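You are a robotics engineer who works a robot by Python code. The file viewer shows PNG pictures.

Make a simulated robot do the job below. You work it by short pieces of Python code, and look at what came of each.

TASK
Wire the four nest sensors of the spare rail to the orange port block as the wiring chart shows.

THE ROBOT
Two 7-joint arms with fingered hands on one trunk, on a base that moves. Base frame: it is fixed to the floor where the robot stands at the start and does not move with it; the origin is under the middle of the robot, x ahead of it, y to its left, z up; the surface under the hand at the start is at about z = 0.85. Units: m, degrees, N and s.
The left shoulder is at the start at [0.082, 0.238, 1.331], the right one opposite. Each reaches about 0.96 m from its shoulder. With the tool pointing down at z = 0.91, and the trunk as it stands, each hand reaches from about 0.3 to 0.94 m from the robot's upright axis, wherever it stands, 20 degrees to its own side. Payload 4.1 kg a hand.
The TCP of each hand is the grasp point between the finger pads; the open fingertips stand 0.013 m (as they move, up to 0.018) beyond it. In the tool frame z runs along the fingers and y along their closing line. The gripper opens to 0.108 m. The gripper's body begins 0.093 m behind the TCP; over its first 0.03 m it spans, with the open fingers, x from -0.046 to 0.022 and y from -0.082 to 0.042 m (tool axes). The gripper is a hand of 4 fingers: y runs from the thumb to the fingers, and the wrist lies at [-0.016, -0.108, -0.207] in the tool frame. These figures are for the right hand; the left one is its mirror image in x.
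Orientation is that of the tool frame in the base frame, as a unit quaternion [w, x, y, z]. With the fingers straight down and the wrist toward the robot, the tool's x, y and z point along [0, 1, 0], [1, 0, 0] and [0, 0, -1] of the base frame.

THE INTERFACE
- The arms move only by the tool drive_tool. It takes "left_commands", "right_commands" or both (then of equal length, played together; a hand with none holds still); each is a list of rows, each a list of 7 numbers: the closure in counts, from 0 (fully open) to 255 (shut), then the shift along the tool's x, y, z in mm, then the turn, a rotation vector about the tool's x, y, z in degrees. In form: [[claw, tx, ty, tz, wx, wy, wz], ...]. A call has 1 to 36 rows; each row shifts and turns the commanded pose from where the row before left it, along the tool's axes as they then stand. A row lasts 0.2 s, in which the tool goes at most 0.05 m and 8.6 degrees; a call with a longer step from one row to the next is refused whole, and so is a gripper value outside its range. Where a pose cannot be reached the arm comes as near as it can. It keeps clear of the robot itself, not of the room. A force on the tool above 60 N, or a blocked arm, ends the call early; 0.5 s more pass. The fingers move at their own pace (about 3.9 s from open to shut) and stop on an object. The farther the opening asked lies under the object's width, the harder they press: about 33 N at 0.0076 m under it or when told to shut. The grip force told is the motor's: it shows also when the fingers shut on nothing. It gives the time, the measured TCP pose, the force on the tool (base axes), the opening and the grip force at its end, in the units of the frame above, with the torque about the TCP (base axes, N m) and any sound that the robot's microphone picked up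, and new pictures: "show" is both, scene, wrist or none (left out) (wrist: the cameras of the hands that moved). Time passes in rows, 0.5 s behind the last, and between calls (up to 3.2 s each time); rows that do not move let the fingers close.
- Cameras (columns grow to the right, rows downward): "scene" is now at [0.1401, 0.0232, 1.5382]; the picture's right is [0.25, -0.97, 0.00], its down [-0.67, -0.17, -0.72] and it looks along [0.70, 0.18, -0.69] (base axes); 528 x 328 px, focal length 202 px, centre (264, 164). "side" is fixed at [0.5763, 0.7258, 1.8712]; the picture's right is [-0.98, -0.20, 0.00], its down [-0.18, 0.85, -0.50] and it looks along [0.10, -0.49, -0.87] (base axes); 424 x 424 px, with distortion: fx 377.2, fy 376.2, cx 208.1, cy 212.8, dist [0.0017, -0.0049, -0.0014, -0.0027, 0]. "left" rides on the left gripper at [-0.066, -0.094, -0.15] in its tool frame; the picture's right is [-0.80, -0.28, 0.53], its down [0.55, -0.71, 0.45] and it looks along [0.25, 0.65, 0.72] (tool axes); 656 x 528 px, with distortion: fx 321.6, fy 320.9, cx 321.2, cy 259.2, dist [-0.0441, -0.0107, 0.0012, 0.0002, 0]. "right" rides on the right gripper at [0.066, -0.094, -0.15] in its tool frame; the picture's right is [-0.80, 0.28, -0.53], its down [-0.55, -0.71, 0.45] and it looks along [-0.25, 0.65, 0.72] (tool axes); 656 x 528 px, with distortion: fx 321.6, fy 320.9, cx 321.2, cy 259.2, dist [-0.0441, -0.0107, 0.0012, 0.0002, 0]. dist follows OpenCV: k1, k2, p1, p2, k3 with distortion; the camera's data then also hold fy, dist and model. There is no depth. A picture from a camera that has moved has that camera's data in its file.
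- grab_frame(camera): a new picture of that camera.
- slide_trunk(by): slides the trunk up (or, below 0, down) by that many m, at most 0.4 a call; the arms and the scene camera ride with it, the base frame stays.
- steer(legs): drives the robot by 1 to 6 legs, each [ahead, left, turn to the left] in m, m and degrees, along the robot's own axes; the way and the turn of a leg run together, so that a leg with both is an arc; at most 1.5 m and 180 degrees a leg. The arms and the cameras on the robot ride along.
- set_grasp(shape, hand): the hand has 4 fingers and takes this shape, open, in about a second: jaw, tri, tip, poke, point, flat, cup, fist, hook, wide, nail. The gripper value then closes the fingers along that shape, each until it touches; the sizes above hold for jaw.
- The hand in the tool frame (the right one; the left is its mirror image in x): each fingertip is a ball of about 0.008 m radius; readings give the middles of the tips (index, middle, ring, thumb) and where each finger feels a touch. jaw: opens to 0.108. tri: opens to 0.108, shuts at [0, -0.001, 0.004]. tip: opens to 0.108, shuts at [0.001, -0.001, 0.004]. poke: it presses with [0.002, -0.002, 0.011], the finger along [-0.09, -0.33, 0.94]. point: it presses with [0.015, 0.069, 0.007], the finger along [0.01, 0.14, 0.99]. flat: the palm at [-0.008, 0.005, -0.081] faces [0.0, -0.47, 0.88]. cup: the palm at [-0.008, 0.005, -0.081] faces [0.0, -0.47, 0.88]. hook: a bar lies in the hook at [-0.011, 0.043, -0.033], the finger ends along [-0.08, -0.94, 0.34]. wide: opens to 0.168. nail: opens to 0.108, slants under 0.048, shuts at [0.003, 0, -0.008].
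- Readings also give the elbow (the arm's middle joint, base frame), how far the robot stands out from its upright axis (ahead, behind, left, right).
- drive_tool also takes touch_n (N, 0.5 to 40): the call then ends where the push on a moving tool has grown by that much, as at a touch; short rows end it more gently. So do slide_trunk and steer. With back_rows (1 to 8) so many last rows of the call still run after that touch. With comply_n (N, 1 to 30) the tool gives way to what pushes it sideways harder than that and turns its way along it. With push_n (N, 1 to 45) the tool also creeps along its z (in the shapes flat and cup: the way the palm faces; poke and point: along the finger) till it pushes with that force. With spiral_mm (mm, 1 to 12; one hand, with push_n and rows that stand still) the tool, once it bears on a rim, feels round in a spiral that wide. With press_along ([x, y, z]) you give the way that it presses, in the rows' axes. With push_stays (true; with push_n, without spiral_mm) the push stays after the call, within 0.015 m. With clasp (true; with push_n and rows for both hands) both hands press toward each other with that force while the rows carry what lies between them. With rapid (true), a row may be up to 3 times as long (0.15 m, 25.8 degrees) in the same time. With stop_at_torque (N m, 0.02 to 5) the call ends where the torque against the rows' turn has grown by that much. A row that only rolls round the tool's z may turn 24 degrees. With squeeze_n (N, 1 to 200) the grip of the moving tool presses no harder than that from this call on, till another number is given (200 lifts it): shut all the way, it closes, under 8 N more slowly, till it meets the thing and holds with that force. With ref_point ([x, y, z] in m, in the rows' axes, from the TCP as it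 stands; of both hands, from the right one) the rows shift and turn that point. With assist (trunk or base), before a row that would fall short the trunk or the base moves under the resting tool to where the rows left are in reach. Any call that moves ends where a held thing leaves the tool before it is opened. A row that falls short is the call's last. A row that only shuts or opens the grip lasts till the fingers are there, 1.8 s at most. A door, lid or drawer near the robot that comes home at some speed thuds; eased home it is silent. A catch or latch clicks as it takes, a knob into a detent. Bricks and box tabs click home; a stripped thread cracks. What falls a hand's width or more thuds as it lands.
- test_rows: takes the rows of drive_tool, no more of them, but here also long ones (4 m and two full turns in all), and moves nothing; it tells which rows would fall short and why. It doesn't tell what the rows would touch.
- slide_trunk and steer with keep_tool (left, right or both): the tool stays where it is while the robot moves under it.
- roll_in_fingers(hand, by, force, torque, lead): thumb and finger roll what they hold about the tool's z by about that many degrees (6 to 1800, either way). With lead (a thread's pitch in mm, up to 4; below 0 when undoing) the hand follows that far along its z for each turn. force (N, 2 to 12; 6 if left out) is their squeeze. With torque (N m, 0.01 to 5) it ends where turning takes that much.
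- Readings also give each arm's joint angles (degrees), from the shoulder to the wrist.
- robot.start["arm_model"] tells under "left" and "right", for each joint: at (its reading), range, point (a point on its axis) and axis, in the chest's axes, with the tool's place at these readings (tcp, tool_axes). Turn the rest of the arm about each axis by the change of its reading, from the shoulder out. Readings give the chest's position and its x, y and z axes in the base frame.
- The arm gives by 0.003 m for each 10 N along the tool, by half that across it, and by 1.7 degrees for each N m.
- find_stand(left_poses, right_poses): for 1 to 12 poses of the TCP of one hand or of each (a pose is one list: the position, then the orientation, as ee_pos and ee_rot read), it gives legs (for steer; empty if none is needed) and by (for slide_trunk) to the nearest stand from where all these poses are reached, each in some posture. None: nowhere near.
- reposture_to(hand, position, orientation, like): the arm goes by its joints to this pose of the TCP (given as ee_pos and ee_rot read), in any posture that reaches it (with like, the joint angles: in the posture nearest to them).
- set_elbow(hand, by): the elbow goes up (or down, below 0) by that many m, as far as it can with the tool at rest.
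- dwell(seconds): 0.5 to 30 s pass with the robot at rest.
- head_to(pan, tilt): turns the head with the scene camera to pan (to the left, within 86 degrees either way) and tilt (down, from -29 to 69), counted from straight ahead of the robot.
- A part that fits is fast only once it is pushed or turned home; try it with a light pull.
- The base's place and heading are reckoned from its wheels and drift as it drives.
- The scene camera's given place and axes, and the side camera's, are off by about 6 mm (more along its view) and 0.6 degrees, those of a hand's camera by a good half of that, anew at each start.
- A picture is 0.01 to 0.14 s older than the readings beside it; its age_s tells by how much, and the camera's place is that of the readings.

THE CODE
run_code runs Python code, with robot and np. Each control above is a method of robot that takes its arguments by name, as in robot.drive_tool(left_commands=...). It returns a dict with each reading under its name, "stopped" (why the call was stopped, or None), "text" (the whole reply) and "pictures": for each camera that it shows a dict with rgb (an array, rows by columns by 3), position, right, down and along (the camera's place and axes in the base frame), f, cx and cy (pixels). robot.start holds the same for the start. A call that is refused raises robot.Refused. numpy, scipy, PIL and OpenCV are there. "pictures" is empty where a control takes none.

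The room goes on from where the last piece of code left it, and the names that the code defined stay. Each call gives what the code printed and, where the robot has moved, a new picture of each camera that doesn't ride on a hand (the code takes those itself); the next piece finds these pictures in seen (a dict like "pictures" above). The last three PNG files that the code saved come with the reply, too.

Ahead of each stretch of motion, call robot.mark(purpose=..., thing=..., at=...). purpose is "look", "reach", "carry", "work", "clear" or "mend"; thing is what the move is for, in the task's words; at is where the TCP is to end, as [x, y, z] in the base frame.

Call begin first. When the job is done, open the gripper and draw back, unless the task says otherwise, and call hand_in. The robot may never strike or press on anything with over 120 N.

Request:
begin()

```text
The code runs in /workdir/runs/start0.
t: 0.0
left_ee_pos: [0.5946, 0.3597, 1.1751]
left_ee_rot: [0.001, 0.707, 0.707, -0.001]
left_force: [-0.1, 0.5, -0.1]
left_wrist_torque: [-0.03, 0.02, 0.0]
left_width: 0.1078
left_grip_force: 0.1
left_shape: jaw
left_fingertips: [[-0.0089, 0.0611, 0.004], [0.0092, 0.0607, 0.0044], [0.0276, 0.0621, 0.0], [0.007, -0.0608, 0.0014]]
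left_joint angles: [33.4, 68.0, -17.7, 128.1, 56.2, -89.2, 50.7]
left_elbow: [0.2435, 0.569, 1.2333]
right_ee_pos: [0.5719, -0.0683, 1.2524]
right_ee_rot: [-0.001, 0.707, 0.707, 0.0]
right_force: [0.1, -0.2, -0.7]
right_wrist_torque: [0.0, -0.01, 0.0]
right_width: 0.1081
right_grip_force: 0.1
right_shape: jaw
right_fingertips: [[0.0091, 0.0608, 0.0038], [-0.0098, 0.0624, 0.0032], [-0.0277, 0.0618, 0.0011], [-0.0067, -0.0612, 0.0018]]
right_joint angles: [79.8, 45.5, -43.7, 110.7, -119.0, 105.3, -111.0]
right_elbow: [0.4381, -0.4, 1.3555]
trunk travel left (down, up): [-0.835, 0.105]
robot x, y, heading: [-0.0005, 0.0032, -0.3]
stands out: [0.676, 0.289, 0.656, 0.476]
chest position: [0.0049, 0.0021, 1.3276]
chest axes: [[1.0, 0.0, -0.004], [0.0, 1.0, -0.0011], [0.004, 0.0011, 1.0]]
head pan, tilt: [14.4, 43.7]
at 0 s; pictures: scene, side
```

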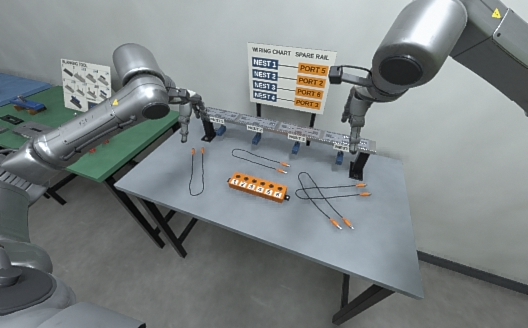

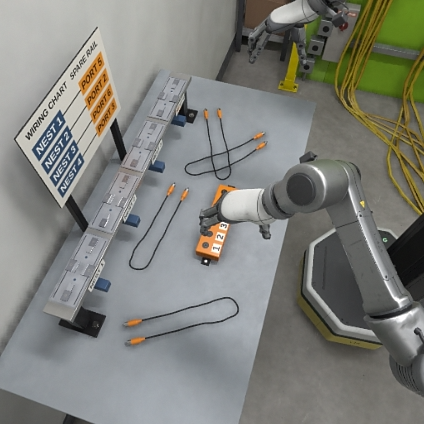

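```python
from PIL import Image
import cv2, json
print(robot.start.keys())
print(robot.start['text'])
for k,v in robot.start['pictures'].items():
    print(k,{a:b for a,b in v.items() if a!='rgb'})
def save(rgb,name,s=3,box=None):
    im=Image.fromarray(np.asarray(rgb).astype(np.uint8))
    if box: im=im.crop(box)
    im=im.resize((int(im.width*s),int(im.height*s)),Image.LANCZOS); im.save(name)
P0=dict(robot.start['pictures'])
for c in ['left','right']:
    r=robot.grab_frame(camera=c)
    P0[c]=r['pictures'][c]
    print(c,{a:b for a,b in P0[c].items() if a!='rgb'})
save(P0['scene']['rgb'],'a.png',3)
save(P0['left']['rgb'],'b.png',2)
save(P0['right']['rgb'],'c.png',2)
print(robot.start['arm_model'])
```

```text
dict_keys(['stopped', 'text', 't', 'left_ee_pos', 'left_ee_rot', 'left_force', 'left_wrist_torque', 'left_width', 'left_grip_force', 'left_shape', 'left_fingertips', 'left_joint angles', 'left_elbow', 'right_ee_pos', 'right_ee_rot', 'right_force', 'right_wrist_torque', 'right_width', 'right_grip_force', 'right_shape', 'right_fingertips', 'right_joint angles', 'right_elbow', 'trunk travel left (down, up)', 'robot x, y, heading', 'stands out', 'chest position', 'chest axes', 'head pan, tilt', 'pictures', 'arm_model'])
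t: 0.0
left_ee_pos: [0.5946, 0.3597, 1.1751]
left_ee_rot: [0.001, 0.707, 0.707, -0.001]
left_force: [-0.1, 0.5, -0.1]
left_wrist_torque: [-0.03, 0.02, 0.0]
left_width: 0.1078
left_grip_force: 0.1
left_shape: jaw
left_fingertips: [[-0.0089, 0.0611, 0.004], [0.0092, 0.0607, 0.0044], [0.0276, 0.0621, 0.0], [0.007, -0.0608, 0.0014]]
left_joint angles: [33.4, 68.0, -17.7, 128.1, 56.2, -89.2, 50.7]
left_elbow: [0.2435, 0.569, 1.2333]
right_ee_pos: [0.5719, -0.0683, 1.2524]
right_ee_rot: [-0.001, 0.707, 0.707, 0.0]
right_force: [0.1, -0.2, -0.7]
right_wrist_torque: [0.0, -0.01, 0.0]
right_width: 0.1081
right_grip_force: 0.1
right_shape: jaw
right_fingertips: [[0.0091, 0.0608, 0.0038], [-0.0098, 0.0624, 0.0032], [-0.0277, 0.0618, 0.0011], [-0.0067, -0.0612, 0.0018]]
right_joint angles: [79.8, 45.5, -43.7, 110.7, -119.0, 105.3, -111.0]
right_elbow: [0.4381, -0.4, 1.3555]
trunk travel left (down, up): [-0.835, 0.105]
robot x, y, heading: [-0.0005, 0.0032, -0.3]
stands out: [0.676, 0.289, 0.656, 0.476]
chest position: [0.0049, 0.0021, 1.3276]
chest axes: [[1.0, 0.0, -0.004], [0.0, 1.0, -0.0011], [0.004, 0.0011, 1.0]]
head pan, tilt: [14.4, 43.7]
scene {'position': array([0.1401, 0.0232, 1.5382]), 'right': array([ 0.2494, -0.9684,  0.    ]), 'down': array([-0.6721, -0.1731, -0.7199]), 'along': array([ 0.6972,  0.1795, -0.694 ]), 'f': 201.5, 'cx': 264.0, 'cy': 164.0, 'age_s': 0.102}
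right {'position': array([ 0.478 , -0.0032,  1.4042]), 'right': array([ 0.2831, -0.7979,  0.5323]), 'down': array([-0.7065, -0.5488, -0.4468]), 'along': array([ 0.6486, -0.2496, -0.7191]), 'f': 321.6, 'cx': 321.2, 'cy': 259.2, 'fy': 320.9, 'dist': array([-0.0441, -0.0107,  0.0012,  0.0002,  0.    ]), 'model': 'radial', 'age_s': 0.111}
left {'position': array([0.5007, 0.2937, 1.3269]), 'right': array([-0.2845, -0.7978, -0.5315]), 'down': array([-0.706 ,  0.5494, -0.4469]), 'along': array([ 0.6486,  0.2481, -0.7196]), 'f': 321.6, 'cx': 321.2, 'cy': 259.2, 'fy': 320.9, 'dist': array([-0.0441, -0.0107,  0.0012,  0.0002,  0.    ]), 'model': 'radial', 'age_s': 0.087}
side {'position': array([0.5763, 0.7258, 1.8712]), 'right': array([-0.979 , -0.2038,  0.    ]), 'down': array([-0.1767,  0.8489, -0.4982]), 'along': array([ 0.1016, -0.4877, -0.8671]), 'f': 377.2, 'cx': 208.1, 'cy': 212.8, 'fy': 376.2, 'dist': array([ 0.0017, -0.0049, -0.0014, -0.0027,  0.    ]), 'model': 'radial', 'age_s': 0.09}
left {'position': array([0.5007, 0.2937, 1.3269]), 'right': array([-0.2845, -0.7978, -0.5315]), 'down': array([-0.706 ,  0.5494, -0.4469]), 'along': array([ 0.6486,  0.2481, -0.7196]), 'f': 321.6, 'cx': 321.2, 'cy': 259.2, 'fy': 320.9, 'dist': array([-0.0441, -0.0107,  0.0012,  0.0002,  0.    ]), 'model': 'radial', 'age_s': 0.087}
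right {'position': array([ 0.478 , -0.0032,  1.4042]), 'right': array([ 0.2831, -0.7979,  0.5323]), 'down': array([-0.7065, -0.5488, -0.4468]), 'along': array([ 0.6486, -0.2496, -0.7191]), 'f': 321.6, 'cx': 321.2, 'cy': 259.2, 'fy': 320.9, 'dist': array([-0.0441, -0.0107,  0.0012,  0.0002,  0.    ]), 'model': 'radial', 'age_s': 0.111}
{'left': {'at': [33.42, 68.01, -17.7, 128.09, 56.2, -89.19, 50.68], 'range': [[-66.0, 170.0], [-23.0, 147.0], [-147.0, 147.0], [2.0, 144.0], [-164.0, 164.0], [-115.0, 115.0], [-172.0, 172.0]], 'point': [[0.0646, 0.1643, 0.0007], [0.0766, 0.2368, 0.0043], [0.1167, 0.3398, -0.027], [0.2394, 0.5712, -0.0918], [0.3201, 0.5063, -0.0541], [0.475, 0.3737, 0.0602], [0.5084, 0.3738, 0.0166]], 'axis': [[0.0012, -0.955, -0.2965], [0.8325, -0.1633, 0.5294], [-0.3491, -0.8967, 0.2723], [0.1568, -0.3424, -0.9264], [-0.5118, 0.7741, -0.3727], [-0.6147, -0.633, -0.4706], [-0.6074, -0.0008, 0.7944]], 'slides': [False, False, False, False, False, False, False], 'tcp': [0.5847, 0.3578, -0.146], 'tool_axes': [[0.0002, 1.0, 0.0012], [1.0, -0.0002, 0.007], [0.007, 0.0012, -1.0]]}, 'right': {'at': [79.78, 45.53, -43.67, 110.71, -118.95, 105.32, -110.98], 'range': [[-66.0, 170.0], [-23.0, 147.0], [-147.0, 147.0], [2.0, 144.0], [-164.0, 164.0], [-115.0, 115.0], [-172.0, 172.0]], 'point': [[0.0646, -0.1671, 0.0004], [0.086, -0.2354, 0.0175], [0.1855, -0.2928, 0.0168], [0.4318, -0.4023, 0.0293], [0.4744, -0.3134, 0.0786], [0.4516, -0.0879, 0.1361], [0.485, -0.0879, 0.0924]], 'axis': [[-0.0012, -0.9557, 0.2945], [-0.1737, -0.2898, -0.9412], [0.8662, -0.4997, -0.0059], [-0.219, -0.3903, 0.8943], [0.1138, 0.9001, 0.4206], [-0.7419, 0.3586, -0.5665], [0.6072, 0.0011, -0.7945]], 'slides': [False, False, False, False, False, False, False], 'tcp': [0.5612, -0.0715, -0.0701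], 'tool_axes': [[-0.0002, 1.0, 0.0013], [1.0, 0.0002, 0.0068], [0.0068, 0.0013, -1.0]]}}
at 0 s; pictures: a.png, b.png, c.png
```

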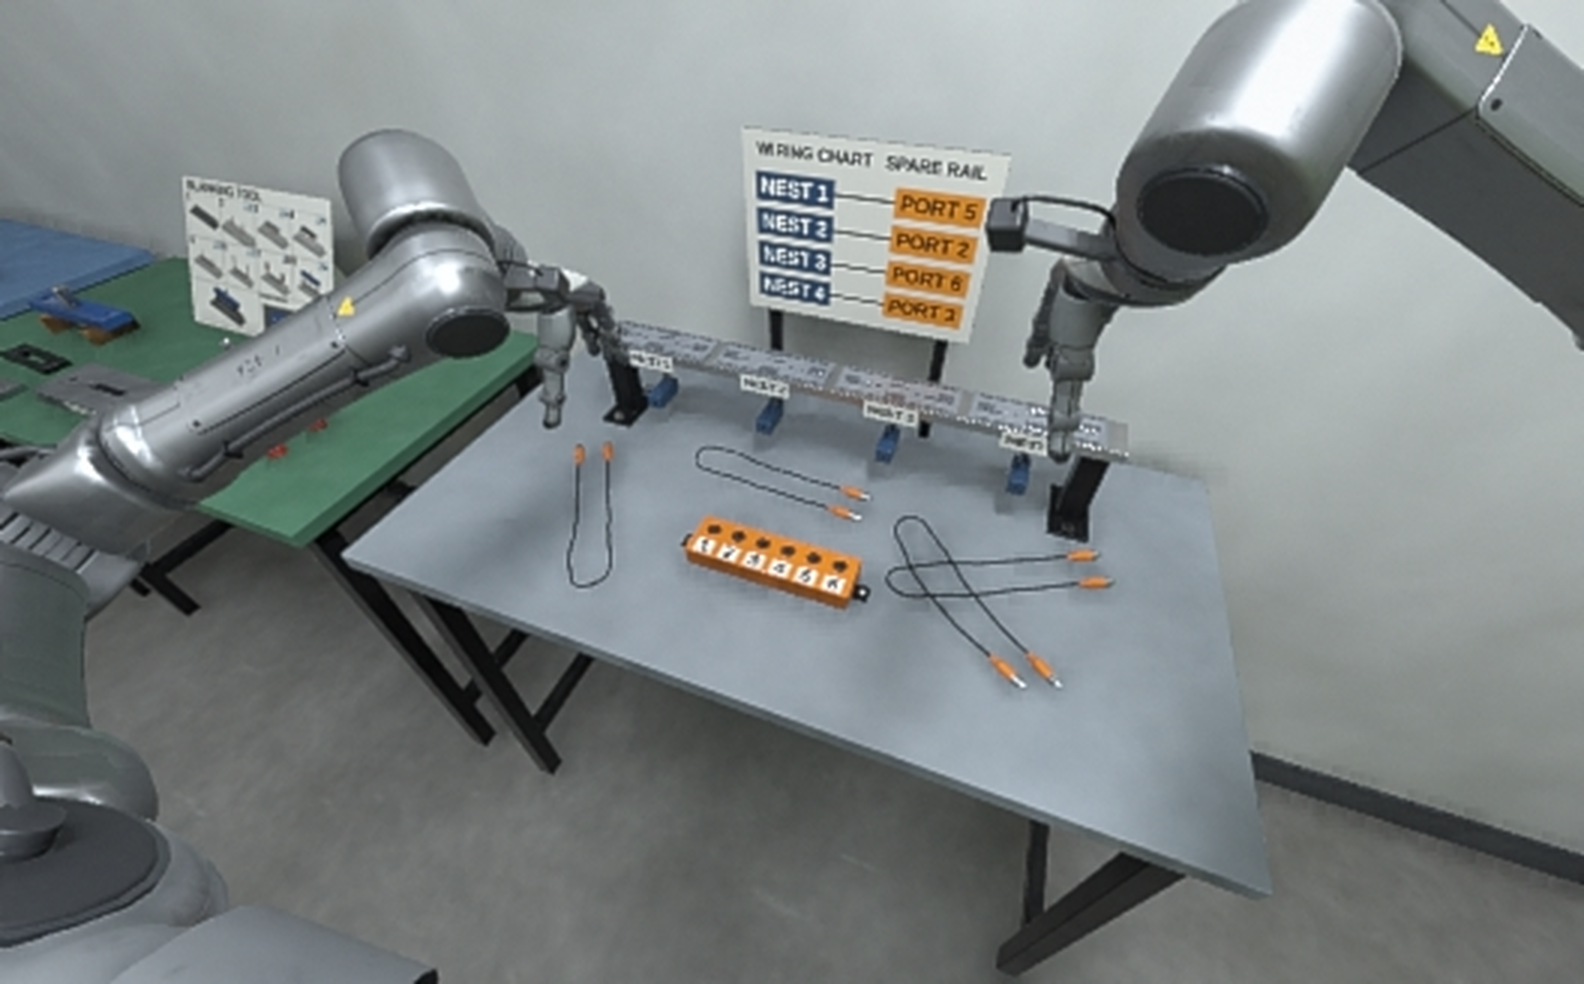

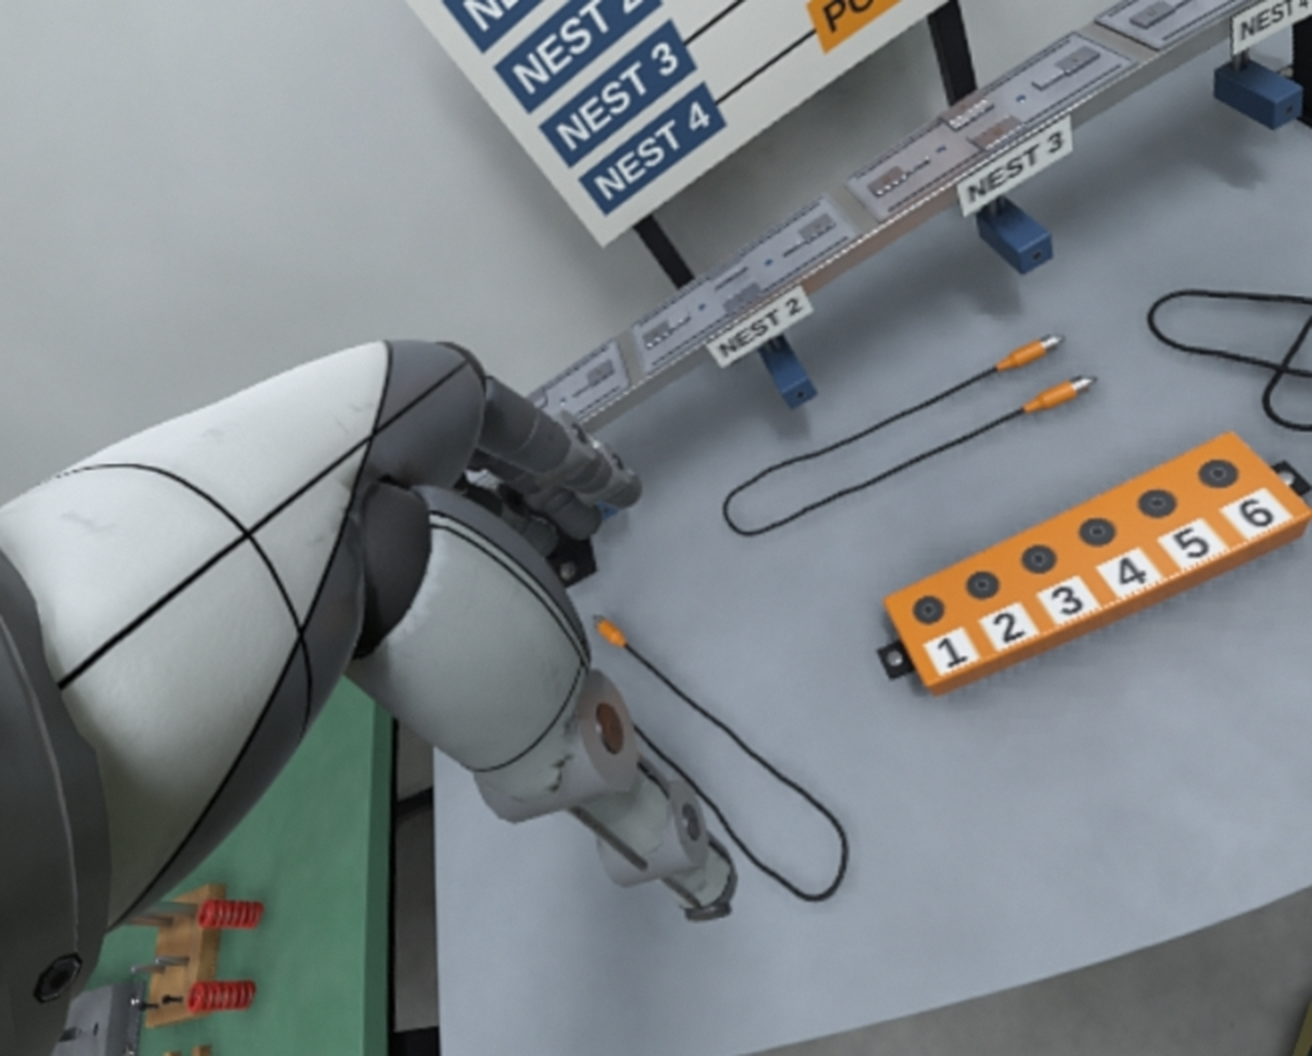

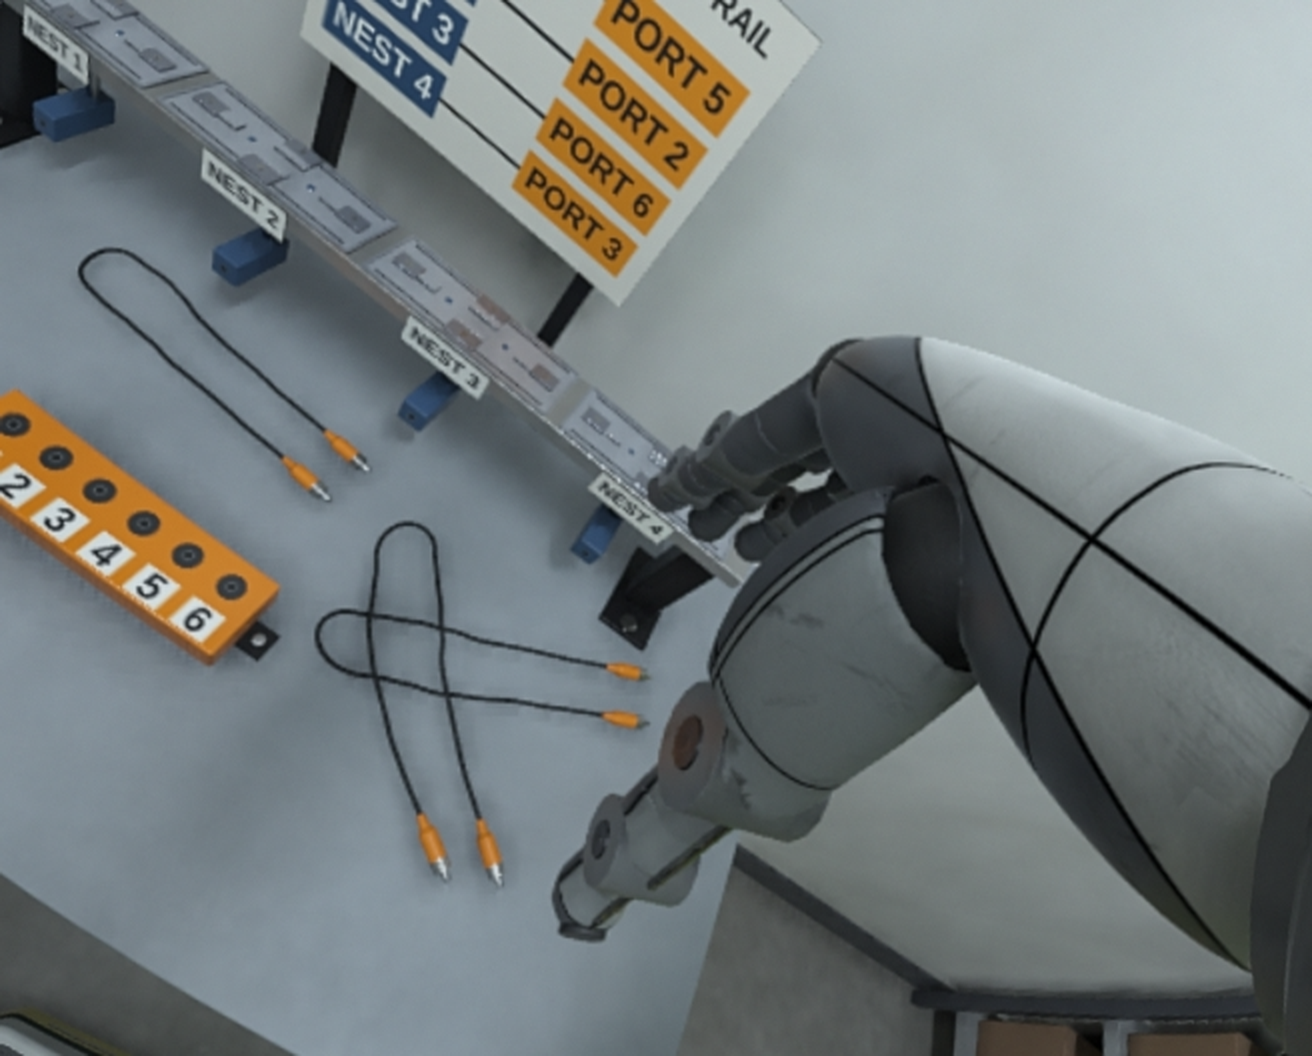

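```python
from scipy.spatial.transform import Rotation as Ro
np.set_printoptions(precision=4,suppress=True,linewidth=160)
def K(c): return np.array([[c['f'],0,c['cx']],[0,c.get('fy',c['f']),c['cy']],[0,0,1.]])
def Dd(c): return np.array(c.get('dist',np.zeros(5)),float)
def Rc(c):
    M=np.array([c['right'],c['down'],c['along']],float); u,s,vt=np.linalg.svd(M); return u@vt
def ray(c,uv):
    p=cv2.undistortPoints(np.array([[uv]],float),K(c),Dd(c))[0,0]
    d=Rc(c).T@np.array([p[0],p[1],1]); return np.array(c['position'],float),d/np.linalg.norm(d)
def proj(c,X):
    X=np.atleast_2d(np.array(X,float)); Xc=(X-c['position'])@Rc(c).T
    return cv2.projectPoints(Xc,np.zeros(3),np.zeros(3),K(c),Dd(c))[0][:,0]
def onz(c,uv,z):
    o,d=ray(c,uv); return o+d*(z-o[2])/d[2]
def tri(obs):
    A=np.zeros((3,3));b=np.zeros(3)
    for c,uv in obs:
        o,d=ray(c,uv);M=np.eye(3)-np.outer(d,d);A+=M;b+=M@o
    X=np.linalg.solve(A,b)
    return X,[np.round(proj(c,X)[0]-uv,1) for c,uv in obs]
def grab(cam,n=6):
    L=[robot.grab_frame(camera=cam)['pictures'][cam] for i in range(n)]
    c=dict(L[-1]); c['rgb']=np.mean([l['rgb'].astype(float) for l in L],0); return c
from PIL import ImageDraw
def zoom(c,box,s=8,name=None,pts=None,step=10,gain=1.0,lines=None):
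    rgb=np.clip(np.asarray(c['rgb'],float)*gain,0,255)
    im=Image.fromarray(rgb.astype(np.uint8)).crop(box)
    im=im.resize((im.width*s,im.height*s),Image.BICUBIC); d=ImageDraw.Draw(im)
    f=lambda u,v:((u-box[0]+.5)*s,(v-box[1]+.5)*s)
    for u in range((box[0]//step+1)*step,box[2],step):
        x=f(u,0)[0]; d.line([x,0,x,8],fill=(255,255,0)); d.text((x+2,8),str(u),fill=(255,255,0))
    for v in range((box[1]//step+1)*step,box[3],step):
        y=f(0,v)[1]; d.line([0,y,8,y],fill=(255,255,0)); d.text((10,y-5),str(v),fill=(255,255,0))
    if pts is not None:
        for u,v in pts:
            x,y=f(u,v); d.line([x-4,y,x+4,y],fill=(255,0,0)); d.line([x,y-4,x,y+4],fill=(255,0,0))
    if lines is not None:
        for L in lines:
            d.line([f(u,v) for u,v in L],fill=(0,255,0))
    if name: im.save(name)
    return im
def mosaic(ims,name,cols=2):
    w=max(i.width for i in ims);h=max(i.height for i in ims);rows=(len(ims)+cols-1)//cols
    M=Image.new('RGB',(w*cols,h*rows))
    for k,i in enumerate(ims): M.paste(i,((k%cols)*w,(k//cols)*h))
    M.save(name)
A0={c:grab(c,8) for c in ['left','right','scene','side']}
zoom(A0['left'],(470,90,590,220),9,'a.png')
zoom(A0['right'],(140,240,340,460),6,'b.png')
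zoom(A0['side'],(40,60,300,370),4,'c.png',step=20)
```

```text
at 0 s; pictures: a.png, b.png, c.png
```

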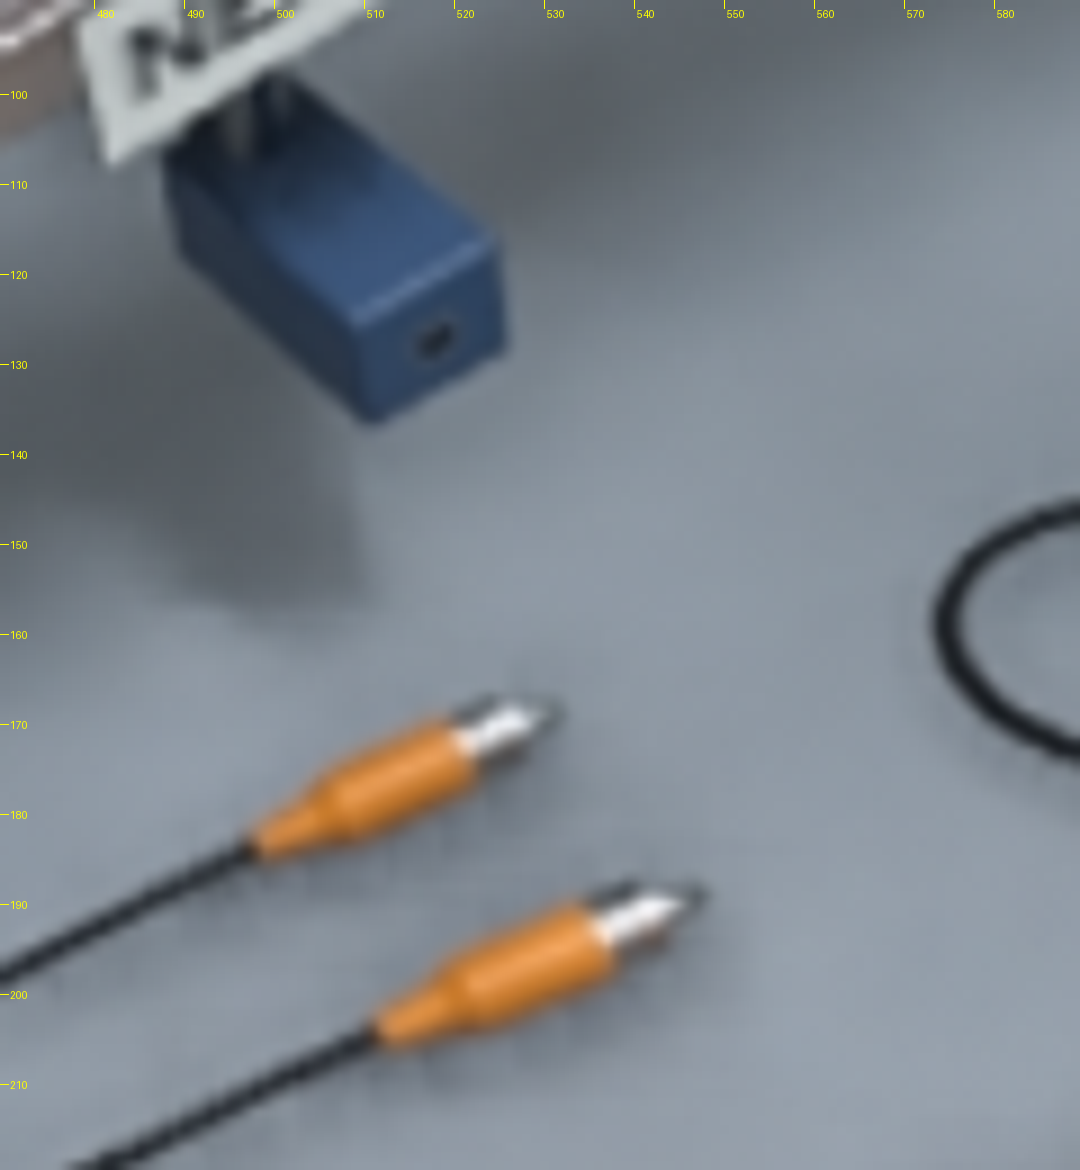

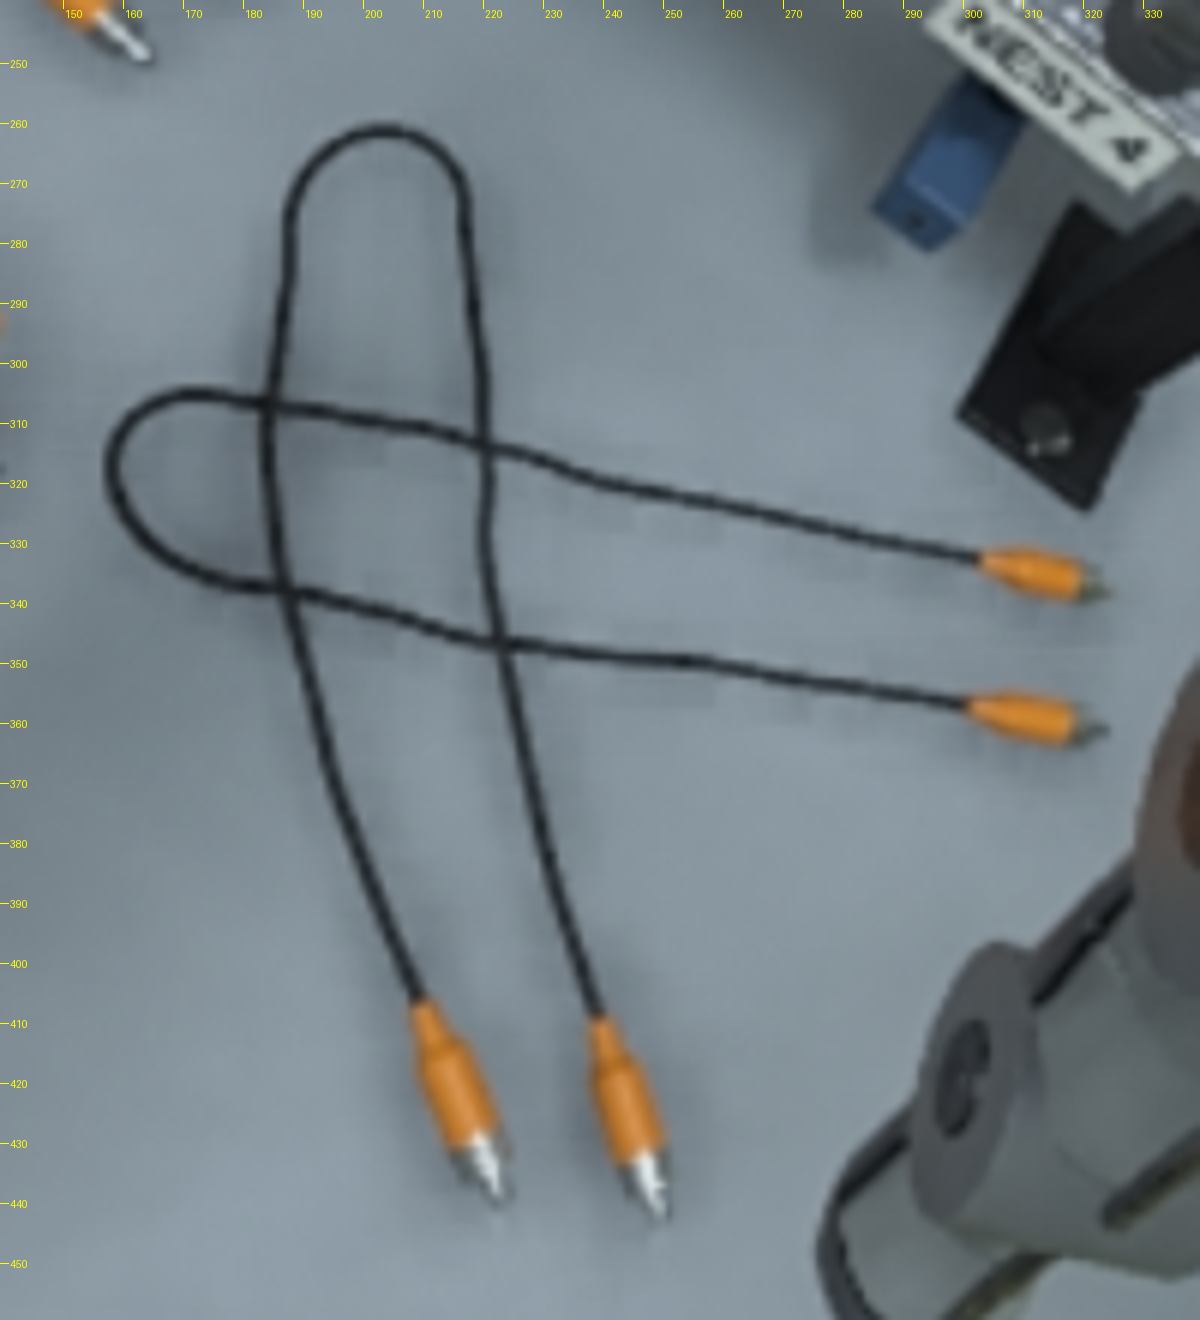

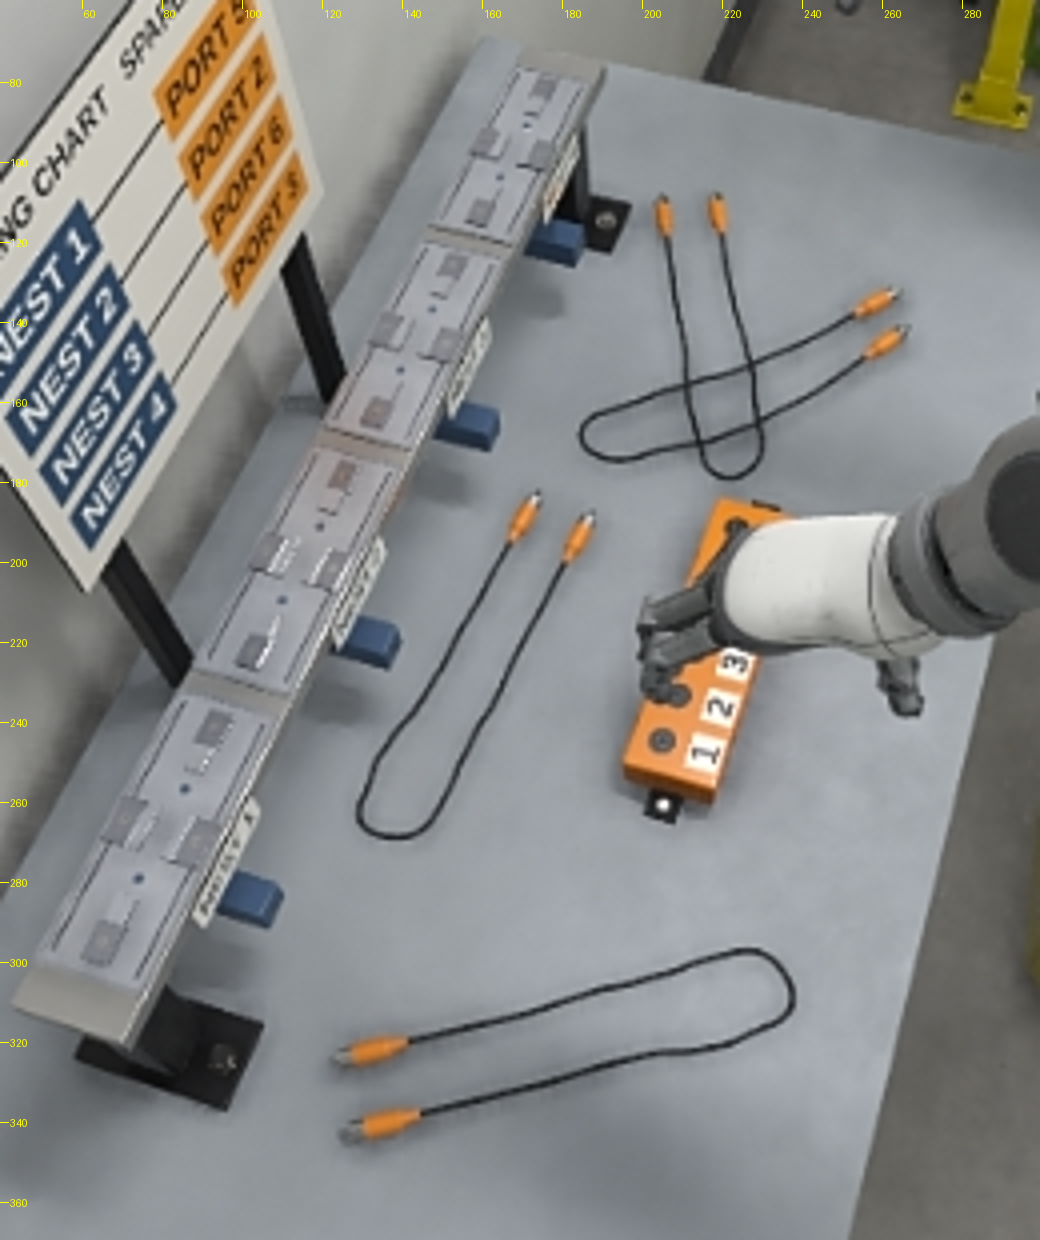

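```python
L,Rr,S,Sd=[A0[k] for k in ['left','right','scene','side']]
mosaic([zoom(L,(370,160,420,210),10,gain=1.5),zoom(L,(485,95,535,145),10,gain=1.5),zoom(L,(605,20,655,70),10,gain=1.5),
zoom(Rr,(10,30,60,80),10,gain=1.5),zoom(Rr,(100,105,150,155),10,gain=1.5),zoom(Rr,(190,175,240,225),10,gain=1.5),zoom(Rr,(275,240,325,290),10,gain=1.5),zoom(L,(270,270,320,330),8,gain=1.5),zoom(Rr,(135,205,195,255),8)],'a.png',3)
mosaic([zoom(L,(430,205,656,355),6),zoom(Rr,(0,190,150,340),6)],'b.png',1)
zoom(S,(170,100,390,240),7,'c.png')
```

```text
at 0 s; pictures: a.png, b.png, c.png
```

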